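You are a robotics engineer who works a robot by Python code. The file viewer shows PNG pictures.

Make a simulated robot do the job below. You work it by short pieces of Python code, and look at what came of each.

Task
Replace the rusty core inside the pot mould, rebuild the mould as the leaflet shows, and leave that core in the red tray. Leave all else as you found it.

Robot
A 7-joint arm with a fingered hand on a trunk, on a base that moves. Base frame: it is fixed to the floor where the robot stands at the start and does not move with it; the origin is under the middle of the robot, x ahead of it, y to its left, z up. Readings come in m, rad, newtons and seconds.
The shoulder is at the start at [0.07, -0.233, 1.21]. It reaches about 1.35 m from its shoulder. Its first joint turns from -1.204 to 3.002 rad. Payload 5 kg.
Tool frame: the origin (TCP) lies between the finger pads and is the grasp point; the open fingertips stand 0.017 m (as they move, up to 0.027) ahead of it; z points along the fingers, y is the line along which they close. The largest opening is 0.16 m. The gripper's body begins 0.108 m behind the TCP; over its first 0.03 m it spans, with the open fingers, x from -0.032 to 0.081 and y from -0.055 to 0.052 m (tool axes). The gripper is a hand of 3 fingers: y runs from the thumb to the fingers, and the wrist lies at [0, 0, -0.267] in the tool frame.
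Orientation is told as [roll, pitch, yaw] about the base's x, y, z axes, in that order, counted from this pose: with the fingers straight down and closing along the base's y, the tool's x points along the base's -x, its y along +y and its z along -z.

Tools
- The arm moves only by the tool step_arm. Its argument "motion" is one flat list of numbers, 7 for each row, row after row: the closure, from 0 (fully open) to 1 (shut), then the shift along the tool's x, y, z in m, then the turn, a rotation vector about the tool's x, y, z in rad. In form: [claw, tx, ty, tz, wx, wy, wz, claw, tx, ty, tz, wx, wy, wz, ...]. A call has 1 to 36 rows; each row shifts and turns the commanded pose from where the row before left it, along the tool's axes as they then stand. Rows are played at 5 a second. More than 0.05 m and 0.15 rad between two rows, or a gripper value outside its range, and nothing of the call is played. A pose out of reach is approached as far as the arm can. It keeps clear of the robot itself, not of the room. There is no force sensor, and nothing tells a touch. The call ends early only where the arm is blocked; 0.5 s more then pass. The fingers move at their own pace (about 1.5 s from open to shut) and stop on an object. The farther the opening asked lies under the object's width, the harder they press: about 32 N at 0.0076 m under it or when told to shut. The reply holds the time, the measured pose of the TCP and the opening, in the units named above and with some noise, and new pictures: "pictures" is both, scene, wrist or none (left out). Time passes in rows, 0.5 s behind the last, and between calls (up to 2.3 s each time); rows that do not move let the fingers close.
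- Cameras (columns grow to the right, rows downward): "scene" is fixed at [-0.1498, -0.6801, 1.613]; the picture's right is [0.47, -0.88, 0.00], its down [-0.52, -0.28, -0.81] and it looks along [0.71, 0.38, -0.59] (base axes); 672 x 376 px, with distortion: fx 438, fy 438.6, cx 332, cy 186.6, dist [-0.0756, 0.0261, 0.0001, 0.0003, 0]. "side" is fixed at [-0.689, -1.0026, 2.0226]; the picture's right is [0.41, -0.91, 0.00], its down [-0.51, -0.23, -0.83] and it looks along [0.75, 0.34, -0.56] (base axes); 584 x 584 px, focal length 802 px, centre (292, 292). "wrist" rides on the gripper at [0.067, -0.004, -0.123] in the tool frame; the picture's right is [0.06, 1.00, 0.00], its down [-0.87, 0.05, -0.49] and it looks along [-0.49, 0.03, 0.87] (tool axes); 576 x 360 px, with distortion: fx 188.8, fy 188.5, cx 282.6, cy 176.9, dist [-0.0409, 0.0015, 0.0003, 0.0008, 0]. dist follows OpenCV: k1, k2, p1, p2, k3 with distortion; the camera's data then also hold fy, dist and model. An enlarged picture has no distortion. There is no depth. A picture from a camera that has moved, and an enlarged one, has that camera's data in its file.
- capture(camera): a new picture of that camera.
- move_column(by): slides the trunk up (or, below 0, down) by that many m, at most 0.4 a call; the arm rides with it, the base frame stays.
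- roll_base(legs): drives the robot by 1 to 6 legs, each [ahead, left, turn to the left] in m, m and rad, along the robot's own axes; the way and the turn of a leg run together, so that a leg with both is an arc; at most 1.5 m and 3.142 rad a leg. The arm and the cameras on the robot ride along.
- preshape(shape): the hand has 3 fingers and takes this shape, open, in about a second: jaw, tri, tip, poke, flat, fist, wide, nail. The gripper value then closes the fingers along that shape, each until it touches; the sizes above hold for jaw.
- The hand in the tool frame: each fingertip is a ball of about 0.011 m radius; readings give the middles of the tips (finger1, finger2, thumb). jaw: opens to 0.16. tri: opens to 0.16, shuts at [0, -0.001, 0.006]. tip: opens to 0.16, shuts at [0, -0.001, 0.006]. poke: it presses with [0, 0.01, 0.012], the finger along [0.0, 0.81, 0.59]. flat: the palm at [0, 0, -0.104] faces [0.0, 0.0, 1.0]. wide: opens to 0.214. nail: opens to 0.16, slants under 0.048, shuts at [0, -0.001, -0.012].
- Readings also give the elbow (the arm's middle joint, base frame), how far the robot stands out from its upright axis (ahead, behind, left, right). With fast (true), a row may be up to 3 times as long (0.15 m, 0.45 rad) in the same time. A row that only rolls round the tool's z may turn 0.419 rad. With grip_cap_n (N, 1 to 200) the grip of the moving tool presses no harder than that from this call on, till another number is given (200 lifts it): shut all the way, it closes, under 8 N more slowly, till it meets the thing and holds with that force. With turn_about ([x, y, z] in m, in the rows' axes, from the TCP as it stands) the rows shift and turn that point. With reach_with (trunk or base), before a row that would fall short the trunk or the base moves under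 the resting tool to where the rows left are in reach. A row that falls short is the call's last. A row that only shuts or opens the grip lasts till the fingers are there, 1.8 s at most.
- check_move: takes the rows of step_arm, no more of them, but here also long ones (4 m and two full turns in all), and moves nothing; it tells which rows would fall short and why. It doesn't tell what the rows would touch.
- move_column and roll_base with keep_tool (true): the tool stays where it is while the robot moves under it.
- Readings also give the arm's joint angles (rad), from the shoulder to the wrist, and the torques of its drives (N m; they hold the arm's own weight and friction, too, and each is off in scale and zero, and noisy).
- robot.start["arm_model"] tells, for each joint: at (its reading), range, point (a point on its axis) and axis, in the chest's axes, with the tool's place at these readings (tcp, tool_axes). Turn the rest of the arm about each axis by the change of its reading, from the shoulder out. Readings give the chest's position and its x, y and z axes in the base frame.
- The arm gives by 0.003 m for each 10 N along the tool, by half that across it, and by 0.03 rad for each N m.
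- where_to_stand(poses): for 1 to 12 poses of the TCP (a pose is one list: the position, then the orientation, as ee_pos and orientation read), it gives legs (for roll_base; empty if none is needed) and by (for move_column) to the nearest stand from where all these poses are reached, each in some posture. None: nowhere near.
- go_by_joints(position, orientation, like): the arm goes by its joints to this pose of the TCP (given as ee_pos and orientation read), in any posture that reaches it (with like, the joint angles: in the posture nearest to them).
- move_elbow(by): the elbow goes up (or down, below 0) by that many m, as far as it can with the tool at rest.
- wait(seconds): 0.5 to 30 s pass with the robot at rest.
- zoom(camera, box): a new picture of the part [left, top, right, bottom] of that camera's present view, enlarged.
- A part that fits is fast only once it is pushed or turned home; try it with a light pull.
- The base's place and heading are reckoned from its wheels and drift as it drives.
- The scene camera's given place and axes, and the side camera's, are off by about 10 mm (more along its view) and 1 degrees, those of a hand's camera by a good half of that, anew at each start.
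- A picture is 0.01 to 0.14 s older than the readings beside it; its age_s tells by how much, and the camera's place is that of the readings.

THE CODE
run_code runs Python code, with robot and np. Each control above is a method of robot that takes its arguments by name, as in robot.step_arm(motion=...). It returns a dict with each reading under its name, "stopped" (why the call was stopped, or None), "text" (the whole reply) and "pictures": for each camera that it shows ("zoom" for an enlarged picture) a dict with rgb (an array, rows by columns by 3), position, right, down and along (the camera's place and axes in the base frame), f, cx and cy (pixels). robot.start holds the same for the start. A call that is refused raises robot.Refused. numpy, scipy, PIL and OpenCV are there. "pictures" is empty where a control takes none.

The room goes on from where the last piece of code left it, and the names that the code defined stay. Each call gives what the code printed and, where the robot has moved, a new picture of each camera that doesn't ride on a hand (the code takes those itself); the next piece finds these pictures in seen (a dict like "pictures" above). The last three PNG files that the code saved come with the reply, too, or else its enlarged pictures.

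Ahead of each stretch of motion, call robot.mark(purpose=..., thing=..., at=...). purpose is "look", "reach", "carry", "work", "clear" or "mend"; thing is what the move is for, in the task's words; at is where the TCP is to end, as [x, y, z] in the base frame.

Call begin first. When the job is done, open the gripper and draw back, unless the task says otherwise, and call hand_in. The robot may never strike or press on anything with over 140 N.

Request:
begin()

```text
The code runs in /workdir/runs/start0.
time: 0.0
ee_pos: [0.4581, 0.3666, 1.1191]
orientation: [0.0, 0.003, 0.0]
finger_gap: 0.16
shape: jaw
fingertips: [[0.015, 0.0902, 0.0071], [-0.0146, 0.0893, 0.0065], [-0.0001, -0.0923, 0.0051]]
joint angles: [2.292, -0.232, -1.635, 1.716, -1.197, 0.649, 2.051]
joint torques: [37.94, 16.25, 14.2, -9.59, -0.12, -0.37, -0.17]
elbow: [0.475, -0.0647, 1.562]
trunk travel left (down, up): [-0.6, 0.34]
robot x, y, heading: [-0.0022, -0.0044, -0.003]
stands out: [0.576, 0.28, 0.469, 0.316]
chest position: [0.0041, -0.0, 1.2093]
chest axes: [[1.0, 0.0, -0.0036], [0.0, 1.0, 0.0], [0.0036, 0.0, 1.0]]
at 0 s; pictures: scene, side
```

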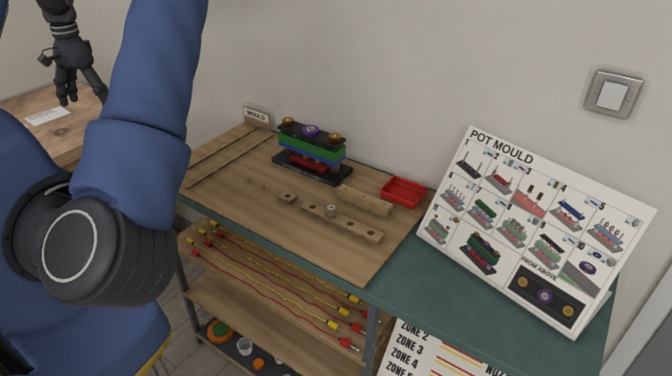

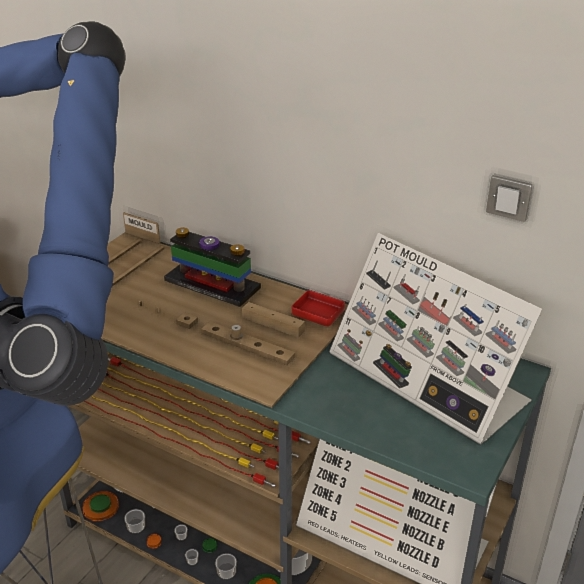

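```python
from PIL import Image
import os
print(robot.start.keys())
print(robot.start['arm_model'])
def Z(cam, box, name):
    r = robot.zoom(camera=cam, box=box)
    p = r['pictures']['zoom']
    Image.fromarray(p['rgb']).save(name)
    print({k:v for k,v in p.items() if k!='rgb'}, p['rgb'].shape)
    return p
z1=Z('scene',[410,115,665,345],'a.png')
z2=Z('side',[325,225,550,450],'b.png')
z3=Z('side',[90,200,350,410],'c.png')
```

```text
dict_keys(['stopped', 'text', 'time', 'ee_pos', 'orientation', 'finger_gap', 'shape', 'fingertips', 'joint angles', 'joint torques', 'elbow', 'trunk travel left (down, up)', 'robot x, y, heading', 'stands out', 'chest position', 'chest axes', 'pictures', 'arm_model'])
{'at': [2.29179, -0.23213, -1.63607, 1.71531, -1.19747, 0.64979, 2.05024], 'range': [[-1.15192, 2.96706], [-0.40143, 2.56563], [-2.56563, 2.56563], [0.03491, 2.51327], [-1.46608, 1.46608], [-2.00713, 2.00713], [-3.00197, 3.00197]], 'point': [[0.0656, -0.1453, 0.0008], [0.0656, -0.2333, 0.0008], [0.1884, -0.1945, 0.1095], [0.47, -0.0675, 0.3555], [0.3981, 0.3399, 0.2547], [0.4491, 0.3662, 0.18], [0.4494, 0.3662, 0.125]], 'axis': [[0.0, -1.0, 0.0], [0.6629, 0.0, -0.7487], [0.7287, 0.2299, 0.6451], [-0.6727, 0.0635, 0.7372], [0.7026, 0.3673, 0.6095], [-0.4614, 0.8872, -0.0028], [0.0062, 0.0001, -1.0]], 'slides': [False, False, False, False, False, False, False], 'tcp': [0.4508, 0.3663, -0.0867], 'tool_axes': [[-1.0, -0.0002, -0.0062], [-0.0002, 1.0, 0.0001], [0.0062, 0.0001, -1.0]]}
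{'position': array([-0.1498, -0.6801,  1.613 ]), 'right': array([ 0.472 , -0.8816,  0.    ]), 'down': array([-0.5213, -0.2791, -0.8064]), 'along': array([ 0.7109,  0.3806, -0.5913]), 'f': 690.6, 'cx': 108.7, 'cy': 117.1, 'age_s': 0.067} (378, 672, 3)
{'position': array([-0.689 , -1.0026,  2.0226]), 'right': array([ 0.4148, -0.9099,  0.    ]), 'down': array([-0.5106, -0.2328, -0.8277]), 'along': array([ 0.7531,  0.3433, -0.5612]), 'f': 2082.3, 'cx': -85.7, 'cy': 173.9, 'age_s': 0.052} (584, 584, 3)
{'position': array([-0.689 , -1.0026,  2.0226]), 'right': array([ 0.4148, -0.9099,  0.    ]), 'down': array([-0.5106, -0.2328, -0.8277]), 'along': array([ 0.7531,  0.3433, -0.5612]), 'f': 1802.0, 'cx': 453.7, 'cy': 262.8, 'age_s': 0.052} (584, 584, 3)
at 0 s; pictures: a.png, b.png, c.png
```

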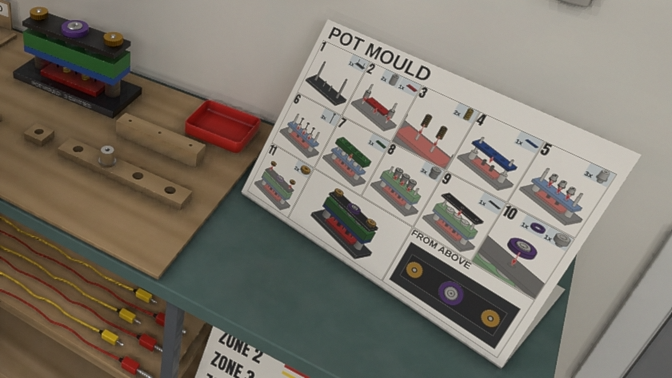

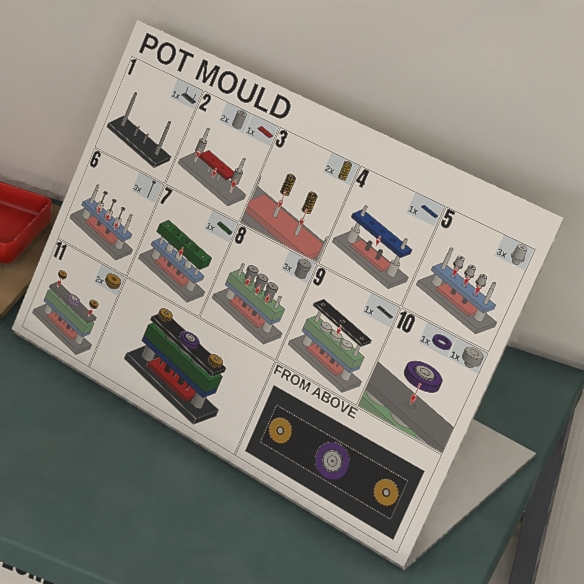

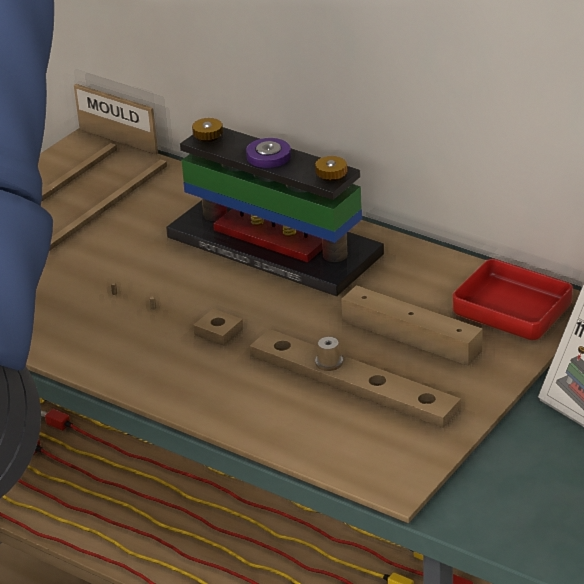

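```python
z=Z('side',[355,243,450,338],'a.png')
z=Z('side',[435,270,535,370],'b.png')
z=Z('side',[333,275,428,370],'c.png')
```

```text
{'position': array([-0.689 , -1.0026,  2.0226]), 'right': array([ 0.4148, -0.9099,  0.    ]), 'down': array([-0.5106, -0.2328, -0.8277]), 'along': array([ 0.7531,  0.3433, -0.5612]), 'f': 4931.8, 'cx': -387.3, 'cy': 301.2, 'age_s': 0.052} (584, 584, 3)
{'position': array([-0.689 , -1.0026,  2.0226]), 'right': array([ 0.4148, -0.9099,  0.    ]), 'down': array([-0.5106, -0.2328, -0.8277]), 'along': array([ 0.7531,  0.3433, -0.5612]), 'f': 4685.2, 'cx': -835.1, 'cy': 128.5, 'age_s': 0.052} (584, 584, 3)
{'position': array([-0.689 , -1.0026,  2.0226]), 'right': array([ 0.4148, -0.9099,  0.    ]), 'down': array([-0.5106, -0.2328, -0.8277]), 'along': array([ 0.7531,  0.3433, -0.5612]), 'f': 4931.8, 'cx': -252.0, 'cy': 104.5, 'age_s': 0.052} (584, 584, 3)
at 0 s; pictures: a.png, b.png, c.png
```

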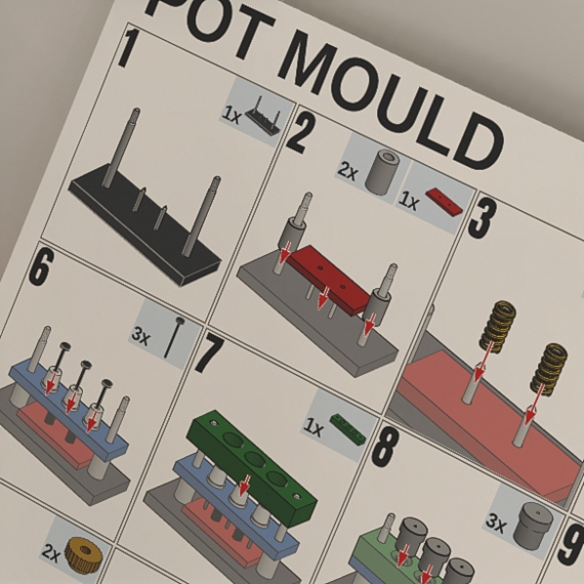

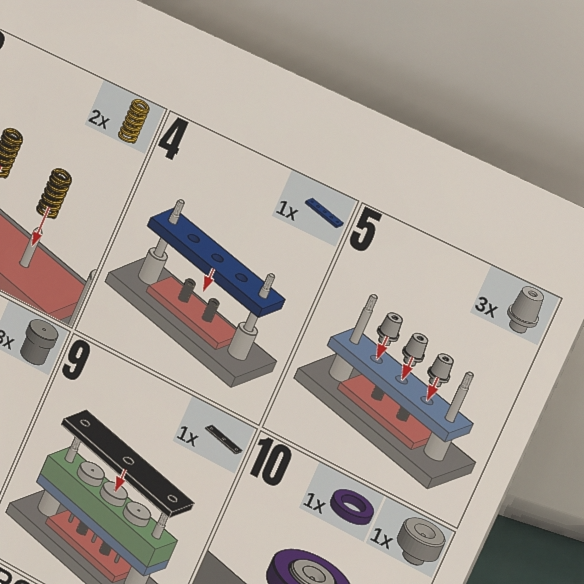

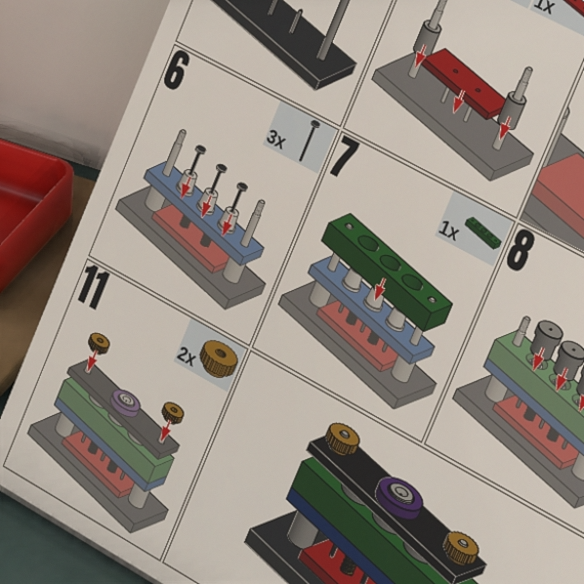

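```python
z=Z('side',[405,310,505,410],'a.png')
z=Z('side',[345,325,440,420],'b.png')
z=Z('side',[160,215,265,320],'c.png')
```

```text
{'position': array([-0.689 , -1.0026,  2.0226]), 'right': array([ 0.4148, -0.9099,  0.    ]), 'down': array([-0.5106, -0.2328, -0.8277]), 'along': array([ 0.7531,  0.3433, -0.5612]), 'f': 4685.2, 'cx': -659.9, 'cy': -105.1, 'age_s': 0.052} (584, 584, 3)
{'position': array([-0.689 , -1.0026,  2.0226]), 'right': array([ 0.4148, -0.9099,  0.    ]), 'down': array([-0.5106, -0.2328, -0.8277]), 'along': array([ 0.7531,  0.3433, -0.5612]), 'f': 4931.8, 'cx': -325.8, 'cy': -202.9, 'age_s': 0.052} (584, 584, 3)
{'position': array([-0.689 , -1.0026,  2.0226]), 'right': array([ 0.4148, -0.9099,  0.    ]), 'down': array([-0.5106, -0.2328, -0.8277]), 'along': array([ 0.7531,  0.3433, -0.5612]), 'f': 4462.1, 'cx': 734.2, 'cy': 428.3, 'age_s': 0.052} (584, 584, 3)
at 0 s; pictures: a.png, b.png, c.png
```

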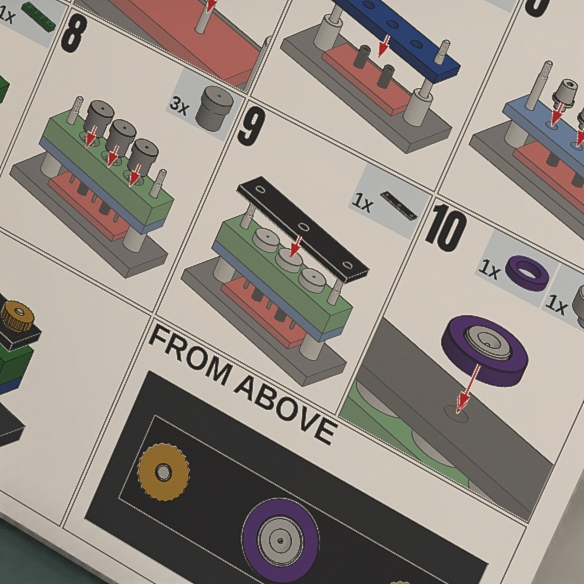

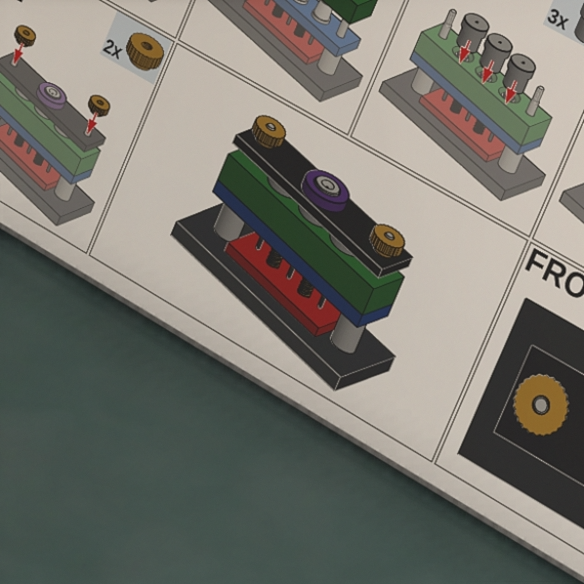

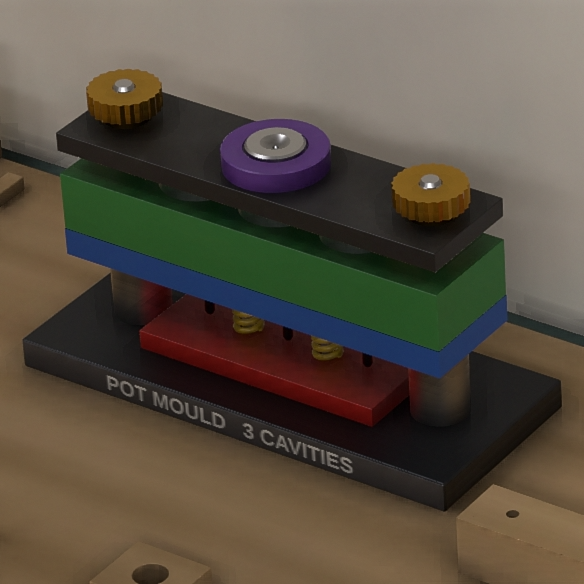

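```python
z=Z('side',[195,285,305,395],'a.png')
z=Z('side',[100,205,210,315],'b.png')
z=Z('scene',[175,100,335,220],'c.png')
```

```text
{'position': array([-0.689 , -1.0026,  2.0226]), 'right': array([ 0.4148, -0.9099,  0.    ]), 'down': array([-0.5106, -0.2328, -0.8277]), 'along': array([ 0.7531,  0.3433, -0.5612]), 'f': 4259.3, 'cx': 515.0, 'cy': 37.2, 'age_s': 0.052} (584, 584, 3)
{'position': array([-0.689 , -1.0026,  2.0226]), 'right': array([ 0.4148, -0.9099,  0.    ]), 'down': array([-0.5106, -0.2328, -0.8277]), 'along': array([ 0.7531,  0.3433, -0.5612]), 'f': 4259.3, 'cx': 1019.3, 'cy': 461.9, 'age_s': 0.052} (584, 584, 3)
{'position': array([-0.1498, -0.6801,  1.613 ]), 'right': array([ 0.472 , -0.8816,  0.    ]), 'down': array([-0.5213, -0.2791, -0.8064]), 'along': array([ 0.7109,  0.3806, -0.5913]), 'f': 1363.7, 'cx': 578.9, 'cy': 272.6, 'age_s': 0.067} (378, 672, 3)
at 0 s; pictures: a.png, b.png, c.png
```

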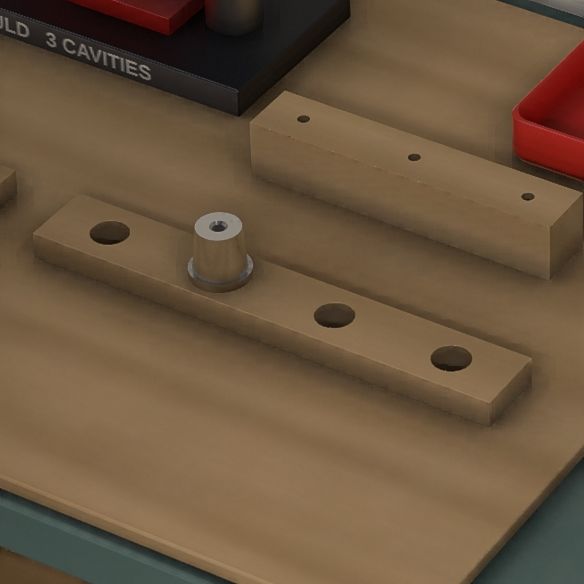

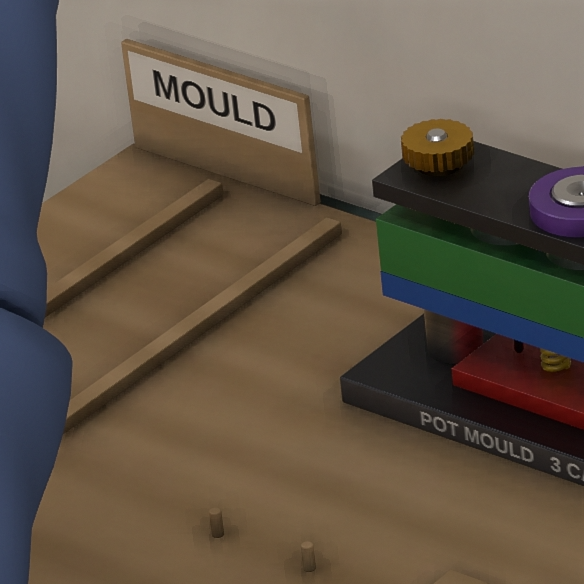

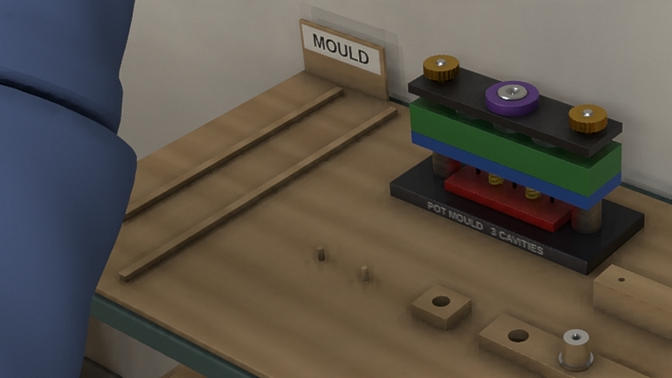

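```python
z=Z('scene',[262,112,362,192],'a.png')
z=Z('scene',[270,165,435,255],'b.png')
r=robot.capture(camera='wrist')
Image.fromarray(r['pictures']['wrist']['rgb']).save('c.png')
print({k:v for k,v in r['pictures']['wrist'].items() if k!='rgb'})
print({k:v for k,v in robot.start['pictures']['scene'].items() if k!='rgb'})
```

```text
{'position': array([-0.1498, -0.6801,  1.613 ]), 'right': array([ 0.472 , -0.8816,  0.    ]), 'down': array([-0.5213, -0.2791, -0.8064]), 'along': array([ 0.7109,  0.3806, -0.5913]), 'f': 2060.0, 'cx': 430.5, 'cy': 351.9, 'age_s': 0.067} (378, 672, 3)
{'position': array([-0.1498, -0.6801,  1.613 ]), 'right': array([ 0.472 , -0.8816,  0.    ]), 'down': array([-0.5213, -0.2791, -0.8064]), 'along': array([ 0.7109,  0.3806, -0.5913]), 'f': 1774.8, 'cx': 252.1, 'cy': 93.4, 'age_s': 0.067} (378, 672, 3)
{'position': array([0.3939, 0.3634, 1.2417]), 'right': array([-6.32e-02,  9.98e-01, -6.00e-04]), 'down': array([0.8684, 0.0553, 0.4927]), 'along': array([ 0.4918,  0.0306, -0.8702]), 'f': 188.8, 'cx': 282.6, 'cy': 176.9, 'fy': 188.5, 'dist': array([-0.0409,  0.0015,  0.0003,  0.0008,  0.    ]), 'model': 'radial', 'age_s': 0.034}
{'position': array([-0.1498, -0.6801,  1.613 ]), 'right': array([ 0.472 , -0.8816,  0.    ]), 'down': array([-0.5213, -0.2791, -0.8064]), 'along': array([ 0.7109,  0.3806, -0.5913]), 'f': 438.0, 'cx': 332.0, 'cy': 186.6, 'fy': 438.6, 'dist': array([-0.0756,  0.0261,  0.0001,  0.0003,  0.    ]), 'model': 'radial', 'age_s': 0.067}
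at 0 s; pictures: a.png, b.png, c.png
```

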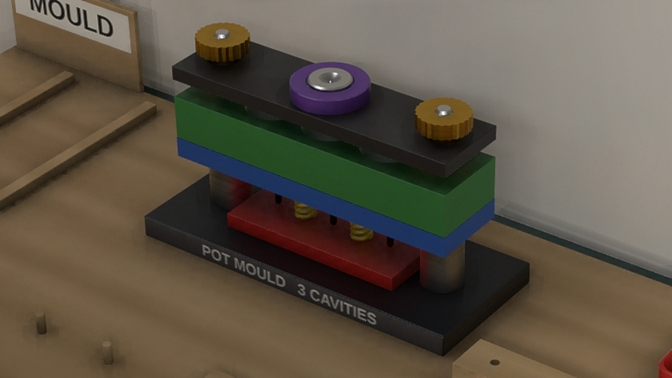

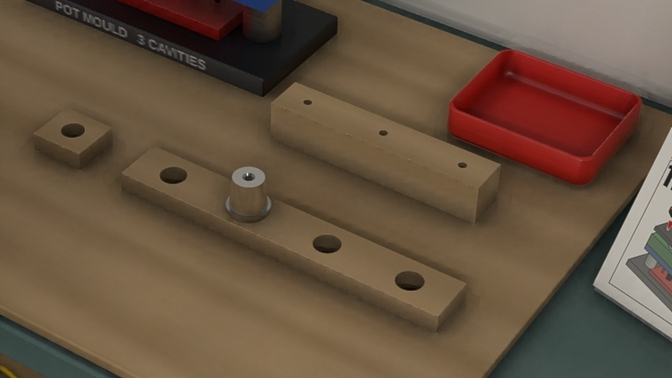

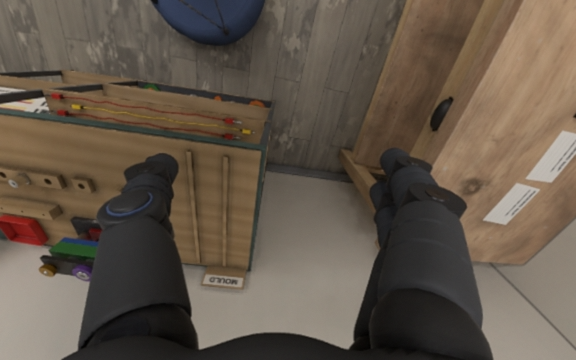

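```python
import pickle, cv2
PICS={}
def Z(cam, box, name, key=None, pr=False):
    r = robot.zoom(camera=cam, box=[float(b) for b in box])
    p = dict(r['pictures']['zoom'])
    p['cam']=cam
    for k in ('ee_pos','orientation','fingertips','finger_gap','joint angles','robot x, y, heading'):
        if k in r: p[k]=r[k]
    if name: Image.fromarray(p['rgb']).save(name)
    if key: PICS[key]=p
    if pr: print({k:v for k,v in p.items() if k!='rgb'}, p['rgb'].shape)
    return p
p=Z('wrist',[0,160,128,240],'a.png','w0a',True)
p=Z('wrist',[10,210,138,290],'b.png','w0b',True)
p=Z('wrist',[100,135,340,295],'c.png','w0c',True)
```

```text
{'position': array([0.3939, 0.3634, 1.2417]), 'right': array([-6.32e-02,  9.98e-01, -6.00e-04]), 'down': array([0.8684, 0.0553, 0.4927]), 'along': array([ 0.4918,  0.0306, -0.8702]), 'f': 684.6, 'cx': 1154.4, 'cy': 85.3, 'age_s': 0.034, 'cam': 'wrist'} (358, 576, 3)
{'position': array([0.3939, 0.3634, 1.2417]), 'right': array([-6.32e-02,  9.98e-01, -6.00e-04]), 'down': array([0.8684, 0.0553, 0.4927]), 'along': array([ 0.4918,  0.0306, -0.8702]), 'f': 679.5, 'cx': 1111.1, 'cy': -112.3, 'age_s': 0.034, 'cam': 'wrist'} (358, 576, 3)
{'position': array([0.3939, 0.3634, 1.2417]), 'right': array([-6.32e-02,  9.98e-01, -6.00e-04]), 'down': array([0.8684, 0.0553, 0.4927]), 'along': array([ 0.4918,  0.0306, -0.8702]), 'f': 399.0, 'cx': 431.5, 'cy': 92.9, 'age_s': 0.034, 'cam': 'wrist'} (358, 576, 3)
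at 0 s; pictures: a.png, b.png, c.png
```

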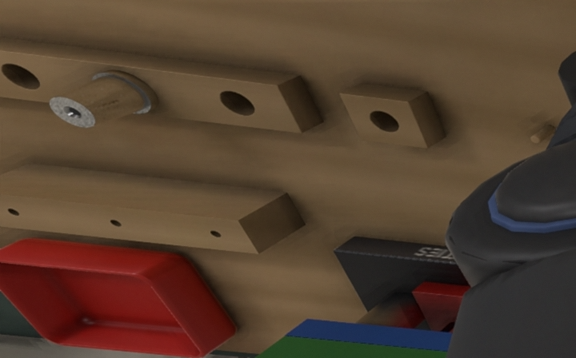

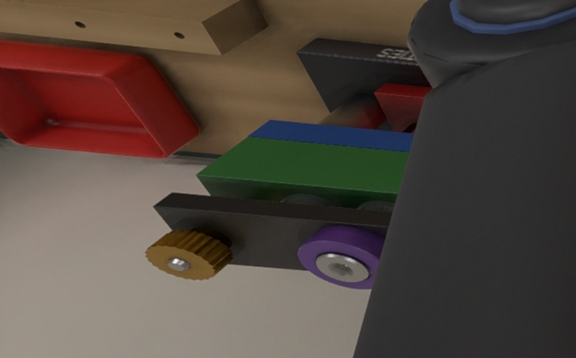

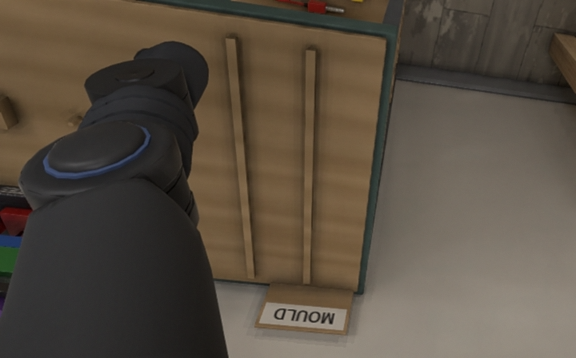

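```python
from scipy.spatial.transform import Rotation as Rot
def cam(base,f,cx,cy):
    p={k:np.array(base[k],float) for k in ('position','right','down','along')}
    p.update(f=f,cx=cx,cy=cy); return p
SC=robot.start['pictures']['scene']; SD=robot.start['pictures']['side']
def ray(p,u,v):
    d=p['along']+p['right']*(u-p['cx'])/p['f']+p['down']*(v-p['cy'])/p['f']
    return np.array(p['position']),d/np.linalg.norm(d)
def tri(obs):
    A=np.zeros((3,3));b=np.zeros(3)
    rs=[ray(*o) for o in obs]
    for o,d in rs:
        M=np.eye(3)-np.outer(d,d);A+=M;b+=M@o
    x=np.linalg.solve(A,b)
    return x,[round(float(np.linalg.norm(np.cross(x-o,d))),4) for o,d in rs]
def onz(p,u,v,z):
    o,d=ray(p,u,v);return o+d*(z-o[2])/d[2]
def proj(p,X):
    v=np.array(X)-p['position']
    return np.array([p['cx']+p['f']*(v@p['right'])/(v@p['along']),p['cy']+p['f']*(v@p['down'])/(v@p['along'])])
np.set_printoptions(precision=4,suppress=True)
sdM=cam(SD,4462.1,734.2,428.3); scM=cam(SC,2060,430.5,351.9)
sdH=cam(SD,4259.3,515,37.2); scH=cam(SC,1774.8,252.1,93.4)
sdL=cam(SD,4259.3,1019.3,461.9); scL=cam(SC,1363.7,578.9,272.6)
a,b,c=PICS['w0a'],PICS['w0b'],PICS['w0c']
print('nutR',tri([(sdM,430,180),(scM,444,110),(b,177,264)]))
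print('sprue',tri([(sdM,275,142),(scM,330,77),(b,342,266)]))
print('core',tri([(sdH,219,226),(scH,248,176),(a,72,112)]))
print('hole1',tri([(sdH,110,232),(scH,173,175),(a,237,102)]))
print('hole3',tri([(sdH,334,315),(scH,327,243),(a,20,76)]))
print('blockhole',tri([(scH,72,130),(a,384,121)]))
print('pin1',tri([(sdH,303,118),(scH,308,102),(a,216,234)]))
print('pin2',tri([(sdH,414,157),(scH,383,133),(a,115,222)]))
print('pin3',tri([(sdH,528,196),(scH,462,165),(a,13,212)]))
print('rail near end',tri([(scL,125,273),(c,231,39)]))
print('rail far end',tri([(scL,392,108),(sdL,334,222),(c,250,277)]))
print('rail2 far end',tri([(scL,338,90),(sdL,215,183),(c,306,283)]))
print('base corner',tri([(sdM,444,483),(scM,443,330),(a,334,251)]))
```

```text
nutR (array([ 0.82  , -0.1681,  0.9948]), [0.0041, 0.0036, 0.0061])
sprue (array([ 0.8286, -0.0829,  0.9893]), [0.0039, 0.0022, 0.0045])
core (array([ 0.6393, -0.2555,  0.8952]), [0.0038, 0.0045, 0.0079])
hole1 (array([ 0.645 , -0.1955,  0.8689]), [0.0034, 0.0043, 0.0074])
hole3 (array([ 0.6328, -0.3159,  0.8689]), [0.0041, 0.0053, 0.0085])
blockhole (array([ 0.655 , -0.1107,  0.8703]), [0.0055, 0.0055])
pin1 (array([ 0.7417, -0.246 ,  0.885 ]), [0.0043, 0.0048, 0.0078])
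pin2 (array([ 0.7348, -0.3064,  0.885 ]), [0.0041, 0.0052, 0.008])
pin3 (array([ 0.7291, -0.3665,  0.885 ]), [0.0043, 0.006, 0.0088])
rail near end (array([0.554 , 0.1727, 0.8653]), [0.0031, 0.0031])
rail far end (array([0.9269, 0.132 , 0.8643]), [0.001, 0.0036, 0.0046])
rail2 far end (array([0.9354, 0.2121, 0.8635]), [0.0022, 0.0031, 0.0053])
base corner (array([ 0.7682, -0.1968,  0.8717]), [0.0047, 0.0022, 0.0064])
at 0 s; pictures: none, as the robot has not moved
```

```python
def big(p,box,s,name):
    im=Image.fromarray(p['rgb']).crop(box); im=im.resize((int(im.width*s),int(im.height*s)),Image.BICUBIC); im.save(name)
p=Z('scene',[412,165,524,228+22],None); big(p,(0,0,672,378),2,'a.png')
p=Z('scene',[520,185,632,290],None); big(p,(0,0,672,378),2,'b.png')
p=Z('wrist',[240,130,368,210],'c.png','w0d')
```

```text
at 0 s; pictures: a.png, b.png, c.png
```

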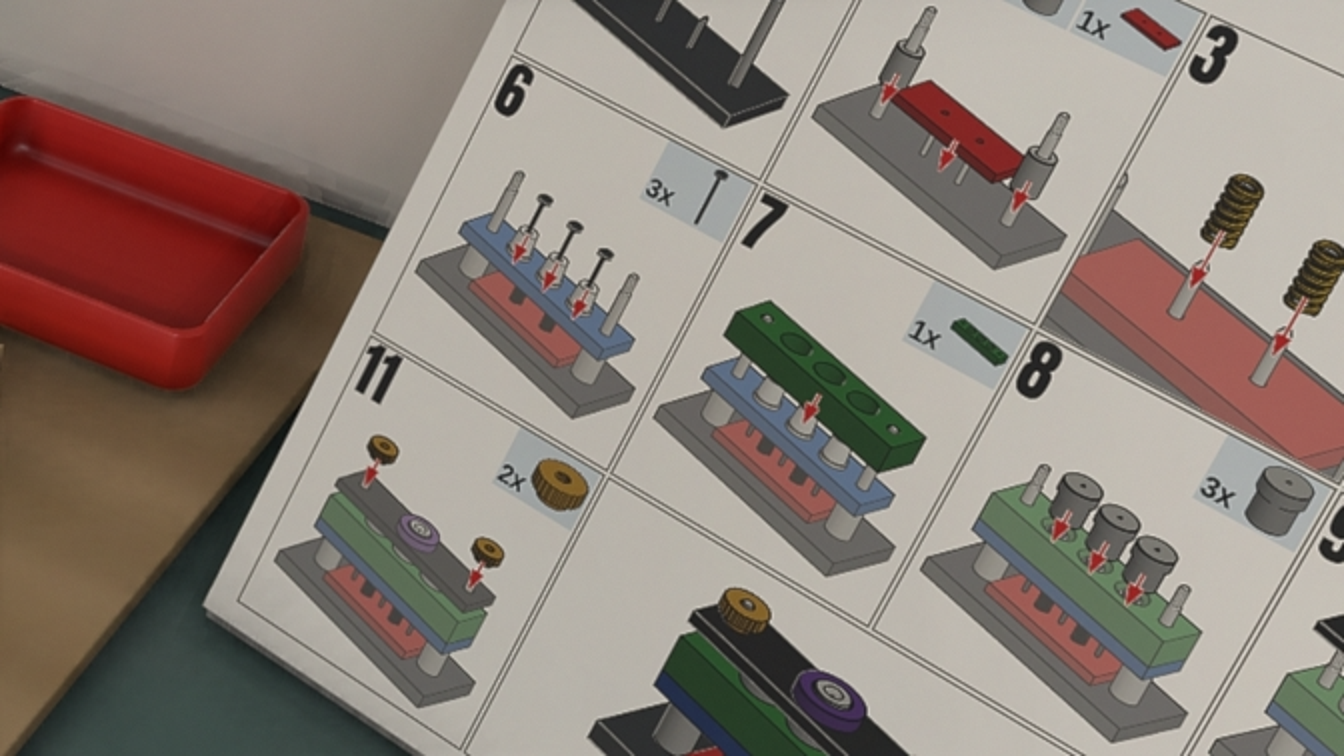

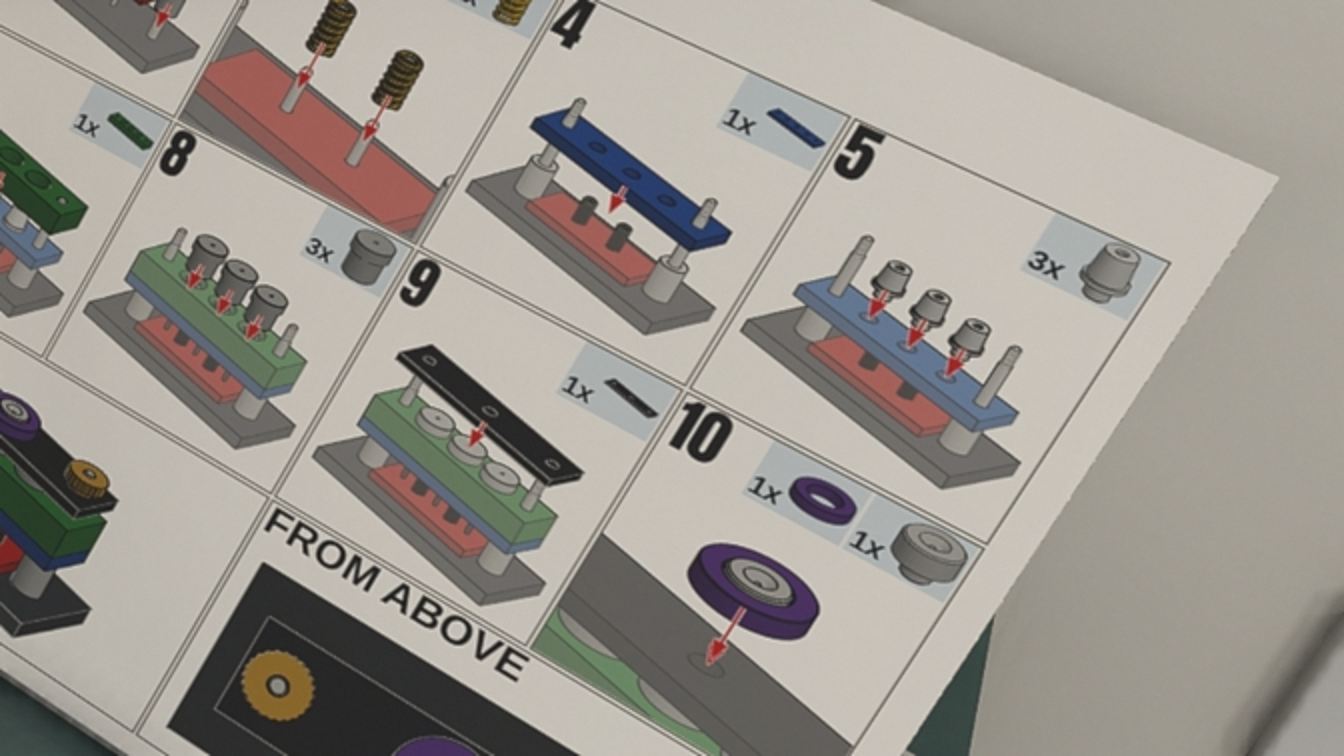

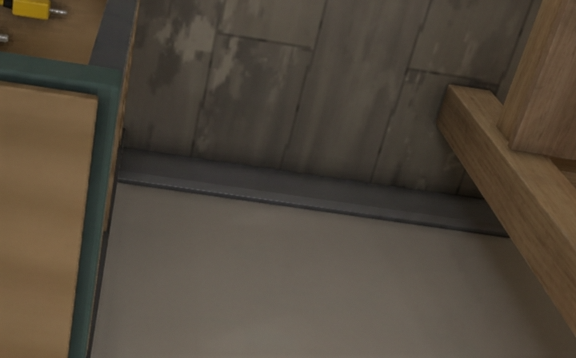

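```python
d=PICS['w0d']
print('wall foot',onz(d,125,148,0),onz(d,480,198,0))
print('board corner',tri([(d,97,97),(c,386,38)]) if 0 else onz(d,97,97,0.855))
# mould dims from side zoom using plane through nut line
for nm,uv,z in [('nutL',(124,85),0.992),('nutR',(430,180),0.992),('tp fl',(57,132),0.974),('tp fr',(436,255),0.974),('tp br',(502,199),0.974),
   ('base fl',(24,341),0.869),('base fr',(444,483),0.869),('base br',(561,381),0.869)]:
    print(nm,onz(sdM,*uv,z))
for nm,uv,z in [('peg1',(321,248),0.872),('peg2',(364,267),0.872)]:
    print(nm,onz(scL,*uv,z))
R0=np.diag([-1.,1,-1])
def RM(o): return Rot.from_euler('xyz',o).as_matrix()@R0
def ORI(R): return Rot.from_matrix(R@R0).as_euler('xyz')
AM=robot.start['arm_model']
def fk(q,full=False):
    T=np.eye(4);Ts=[]
    for i in range(7):
        ax=np.array(AM['axis'][i]);ax=ax/np.linalg.norm(ax);pt=np.array(AM['point'][i])
        Ri=Rot.from_rotvec(ax*(q[i]-AM['at'][i])).as_matrix()
        Ti=np.eye(4);Ti[:3,:3]=Ri;Ti[:3,3]=pt-Ri@pt
        T=T@Ti;Ts.append(T)
    p=T[:3,:3]@np.array(AM['tcp'])+T[:3,3]; R=T[:3,:3]@np.array(AM['tool_axes']).T
    return p,R
CMD={'p':np.array(robot.start['ee_pos']),'R':RM(robot.start['orientation']),'g':0.0}
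def rows_between(p0,R0_,p1,R1,g0,g1,ds=0.045,da=0.14,n=None):
    rv=Rot.from_matrix(R0_.T@R1).as_rotvec()
    if n is None: n=max(1,int(np.ceil(max(np.linalg.norm(p1-p0)/ds,np.linalg.norm(rv)/da))))
    out=[];R=R0_
    for i in range(n):
        out.append([g0+(g1-g0)*(i+1)/n,*(R.T@(p1-p0)/n),*(rv/n)])
        R=R@Rot.from_rotvec(rv/n).as_matrix()
    return out
for yaw in (1.47,-1.0,-1.67):
    rows=rows_between(CMD['p'],CMD['R'],np.array([0.837,0.0,1.06]),RM([0,0,yaw]),0,0)
    r=robot.check_move(motion=[float(x) for x in np.ravel(rows)])
    print(yaw,len(rows),r['text'])
```

```text
wall foot [0.9856 0.2905 0.    ] [1.0408 0.8924 0.    ]
board corner [0.5513 0.3262 0.855 ]
nutL [0.8349 0.0034 0.992 ]
nutR [ 0.8179 -0.1658  0.992 ]
tp fl [0.8108 0.0266 0.974 ]
tp fr [ 0.788  -0.1837  0.974 ]
tp br [ 0.843  -0.1886  0.974 ]
base fl [0.7865 0.0402 0.869 ]
base fr [ 0.7645 -0.1957  0.869 ]
base br [ 0.8613 -0.2068  0.869 ]
peg1 [0.6609 0.0296 0.872 ]
peg2 [ 0.6551 -0.0239  0.872 ]
1.47 12 every row is in reach
fingertips at the last pose, as now bent (base frame): [[0.746, -0.006, 1.055], [0.749, 0.024, 1.055], [0.928, -0.009, 1.057]]
-1.0 12 every row is in reach
fingertips at the last pose, as now bent (base frame): [[0.904, 0.061, 1.055], [0.921, 0.036, 1.055], [0.76, -0.05, 1.056]]
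-1.67 12 every row is in reach
fingertips at the last pose, as now bent (base frame): [[0.928, 0.006, 1.055], [0.925, -0.024, 1.055], [0.745, 0.009, 1.057]]
at 0 s; pictures: scene, side
```

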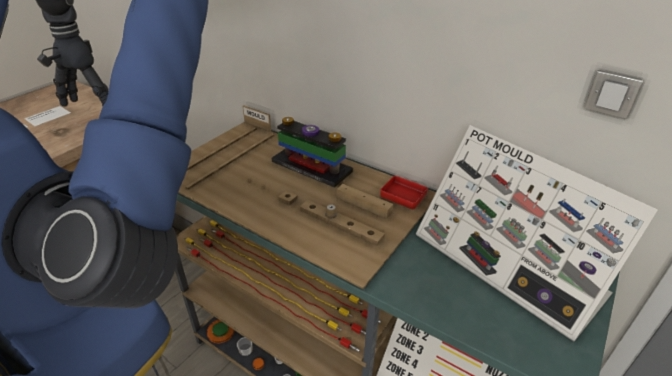

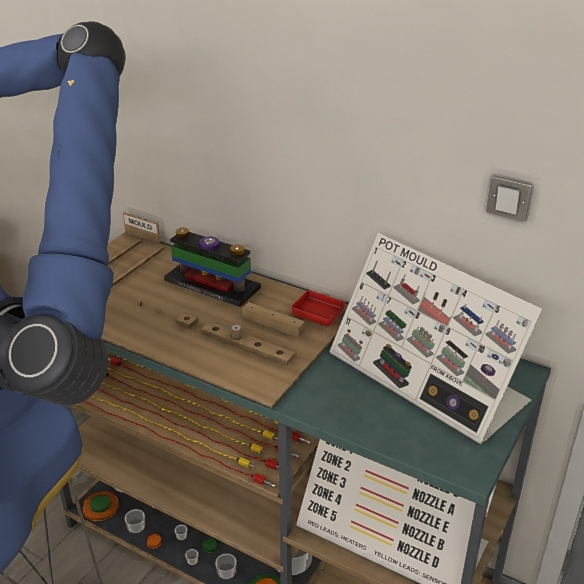

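```python
from scipy.spatial.transform import Slerp
LOG=[]
def show(r):
    p=np.array(r['ee_pos']);R=RM(r['orientation'])
    print('t',r['time'],'pos',p,'ori',r['orientation'],'gap',r['finger_gap'],'stopped',r['stopped'])
    print('  err mm',np.round((p-CMD['p'])*1000,1),'rot err',Rot.from_matrix(R@CMD['R'].T).as_rotvec())
    print('  tips',r['fingertips'],'\n  q',r['joint angles'],'tau',r['joint torques'],'base',r['robot x, y, heading'],'chest',r['chest position'])
LAST={'r':robot.start}
def play(poses,pr=True,**kw):
    """poses: list of (p,R,g), one per row"""
    p,R=CMD['p'],CMD['R'];rows=[]
    for (p1,R1,g) in poses:
        rows.append([float(np.clip(g,0,1)),*(R.T@(p1-p)),*Rot.from_matrix(R.T@R1).as_rotvec()]);p,R=p1,R1
    assert len(rows)<=36,len(rows)
    r=robot.step_arm(motion=[float(x) for x in np.ravel(rows)],**kw)
    CMD.update(p=np.array(p),R=R,g=poses[-1][2])
    LOG.append((dict(CMD),{k:v for k,v in r.items() if k!='pictures'}));LAST['r']=r
    if pr: show(r)
    if r['stopped']: print(r['text'])
    return r
def line(p1,R1=None,g=None,ds=0.04,da=0.13,n=None,start=None):
    p0,Ra,g0=start if start else (CMD['p'],CMD['R'],CMD['g'])
    p1=np.array(p1,float);R1=Ra if R1 is None else R1;g=g0 if g is None else g
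    rv=Rot.from_matrix(Ra.T@R1).as_rotvec()
    if n is None:n=max(1,int(np.ceil(max(np.linalg.norm(p1-p0)/ds,np.linalg.norm(rv)/da)-1e-9)))
    return [(p0+(p1-p0)*s,Ra@Rot.from_rotvec(rv*s).as_matrix(),g0+(g-g0)*s) for s in np.arange(1,n+1)/n]
def Y(yaw): return RM([0,0,yaw])
def W(name=None,key=None):
    r=robot.capture(camera='wrist');p=dict(r['pictures']['wrist']);p['cam']='wrist'
    p['state']={k:v for k,v in LAST['r'].items() if k!='pictures'};p['cmd']=dict(CMD)
    if name: Image.fromarray(p['rgb']).resize((1152,720),Image.BICUBIC).save(name)
    if key:PICS[key]=p
    return p
robot.mark(purpose='reach',thing='left nut of the pot mould',at=[0.835,0.003,0.995])
r=play(line([0.66,0.13,1.095],Y(-0.6),0.3))
W('a.png','w1')
```

```text
t 2.8 pos [0.6609 0.1305 1.0977] ori [0.002, -0.002, -0.603] gap 0.1108 stopped None
  err mm [0.9 0.5 2.7] rot err [ 0.0005 -0.0028 -0.003 ]
  tips [[0.0147, 0.0657, 0.0059], [-0.0154, 0.0656, 0.0056], [0.0001, -0.0666, 0.0055]] 
  q [2.253, 0.136, -1.909, 1.792, -1.185, 0.6, 2.262] tau [46.32, 4.5, 15.39, -8.36, -0.19, -0.22, -0.17] base [-0.0022, -0.0044, -0.003] chest [0.0043, -0.0019, 1.2104]
at 3 s; pictures: scene, side, a.png
```

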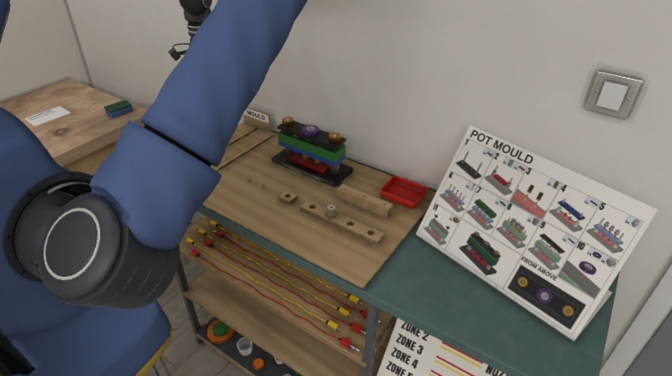

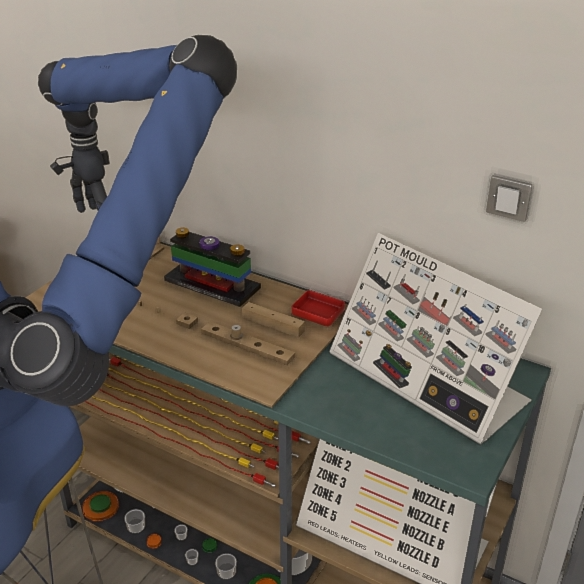

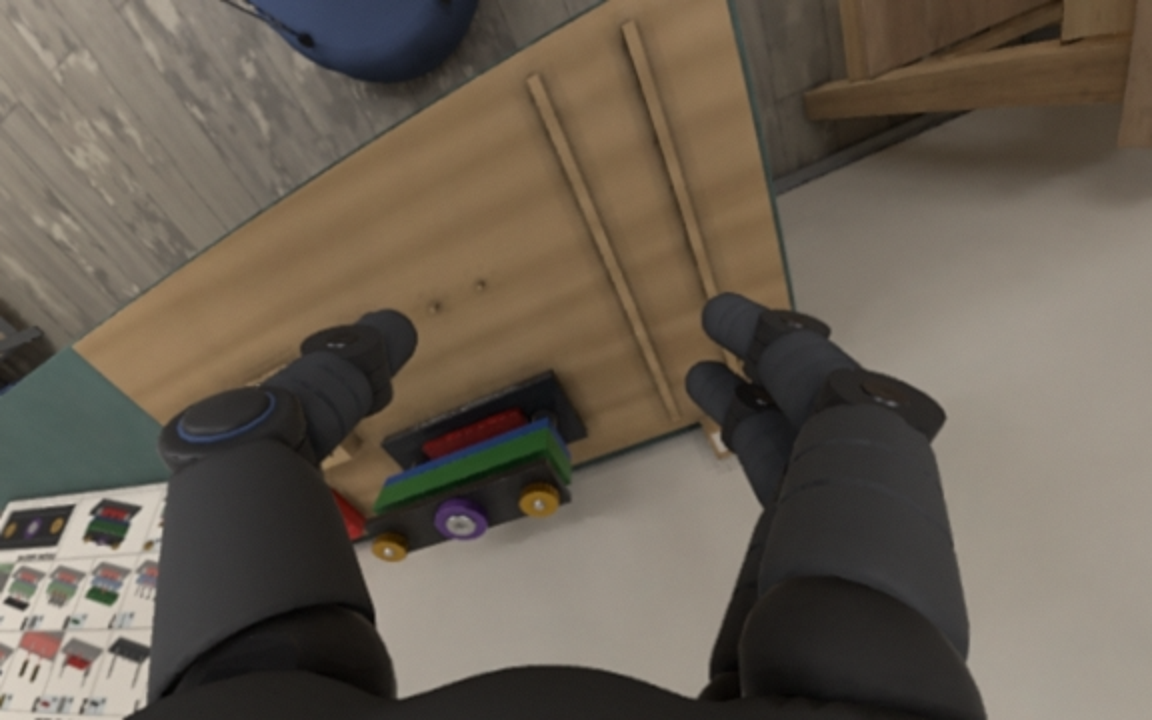

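```python
def projd(p,X):
    v=np.array(X,float)-p['position'];x=(v@p['right'])/(v@p['along']);y=(v@p['down'])/(v@p['along'])
    k=p.get('dist',np.zeros(5));r2=x*x+y*y;s=1+k[0]*r2+k[1]*r2*r2
    return np.array([p['cx']+p['f']*(x*s+2*k[2]*x*y+k[3]*(r2+2*x*x)),p['cy']+p.get('fy',p['f'])*(y*s+k[2]*(r2+2*y*y)+2*k[3]*x*y)])
def ZW(box,name=None,key=None,s=2,camn='wrist'):
    p=Z(camn,box,None,key)
    p['state']={k:v for k,v in LAST['r'].items() if k!='pictures'};p['cmd']=dict(CMD)
    if name:
        im=Image.fromarray(p['rgb']);im.resize((im.width*s,im.height*s),Image.BICUBIC).save(name)
    return p
def ZP(X,w=96,name=None,key=None,camn='wrist',s=2):
    base=robot.capture(camera=camn)['pictures'][camn]
    H,Wd=base['rgb'].shape[:2];h=w*H/Wd
    u,v=projd(base,X);u=np.clip(u,w/2,Wd-w/2);v=np.clip(v,h/2,H-h/2)
    return ZW([round(u-w/2),round(v-h/2),round(u+w/2),round(v+h/2)],name,key,s,camn)
p=ZW([172,205,300,285],'a.png','w1a');print({k:v for k,v in p.items() if k in('position','f','cx','cy','right','down','along')})
p=ZW([180,125,308,230],'b.png','w1b')
p=ZW([240,0,400,100],'c.png','w1c')
p=ZW([300,160,396,240],None,'w1d')
```

```text
{'position': array([0.6038, 0.1646, 1.2203]), 'right': array([0.5161, 0.8566, 0.0012]), 'down': array([ 0.745 , -0.4495,  0.4928]), 'along': array([ 0.4227, -0.2534, -0.8701]), 'f': 812.4, 'cx': 495.3, 'cy': -121.2}
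at 3 s; pictures: a.png, b.png, c.png
```

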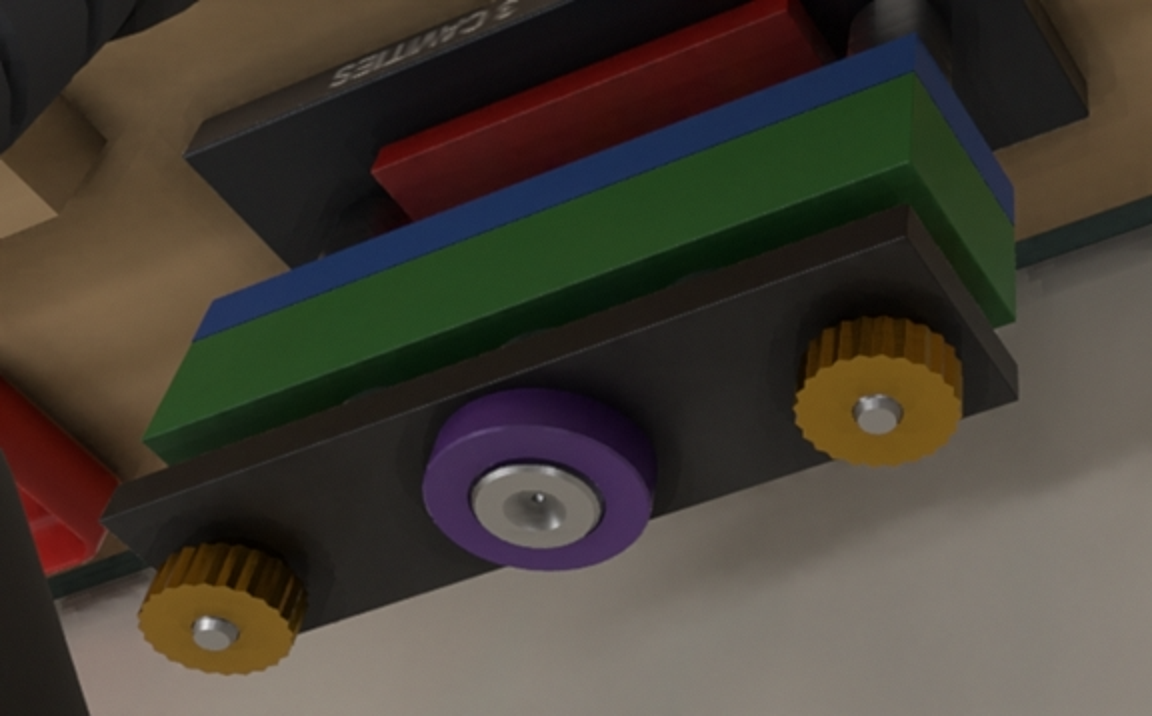

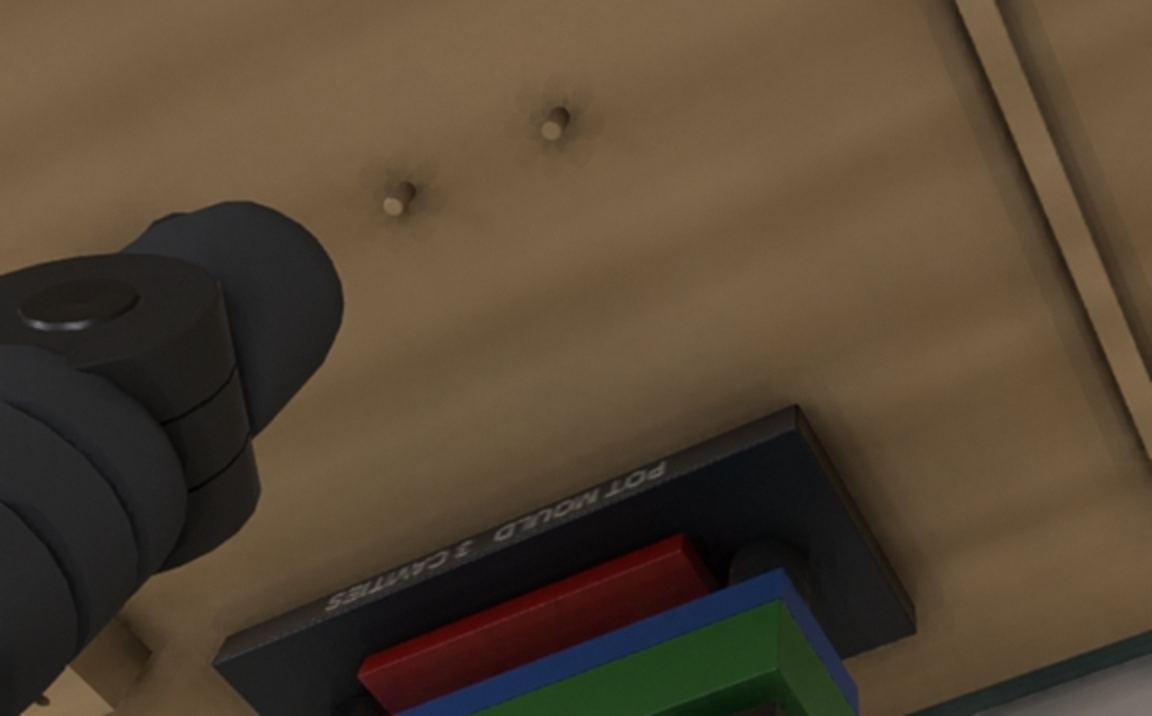

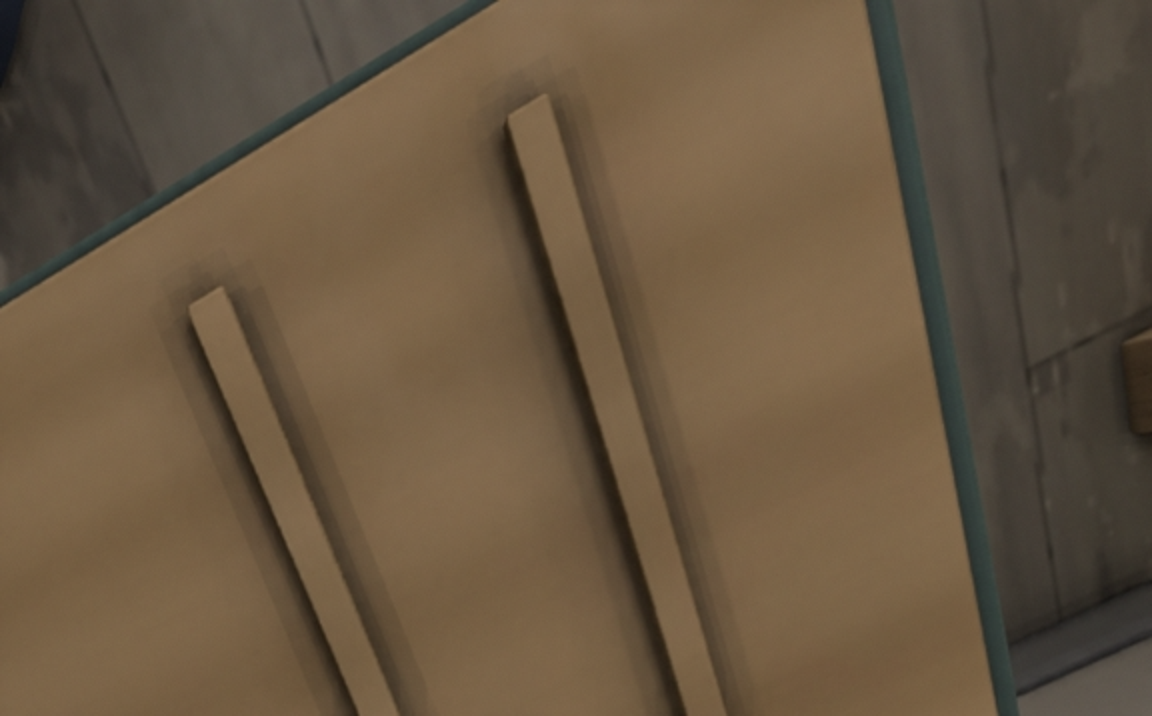

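```python
r=play(line([0.80,0.025,1.06],Y(-1.1),0.5))
W('a.png','w2')
p=ZP([0.835,0.003,0.985],110,'b.png','w2a')
p=ZP([0.823,-0.12,0.985],110,'c.png','w2b')
```

```text
t 4.3 pos [0.7984 0.0247 1.063 ] ori [0.002, 0.0, -1.099] gap 0.0838 stopped None
  err mm [-1.6 -0.3  3. ] rot err [ 0.0009 -0.0018  0.001 ]
  tips [[0.0142, 0.0517, 0.0057], [-0.015, 0.0506, 0.0063], [0.0003, -0.0556, 0.0049]] 
  q [2.171, 0.216, -2.047, 1.581, -1.234, 0.576, 2.423] tau [54.25, 0.28, 15.03, -8.14, -0.07, -0.3, -0.2] base [-0.0022, -0.0044, -0.003] chest [0.0061, -0.0025, 1.2096]
at 4 s; pictures: scene, side, a.png, b.png, c.png
```

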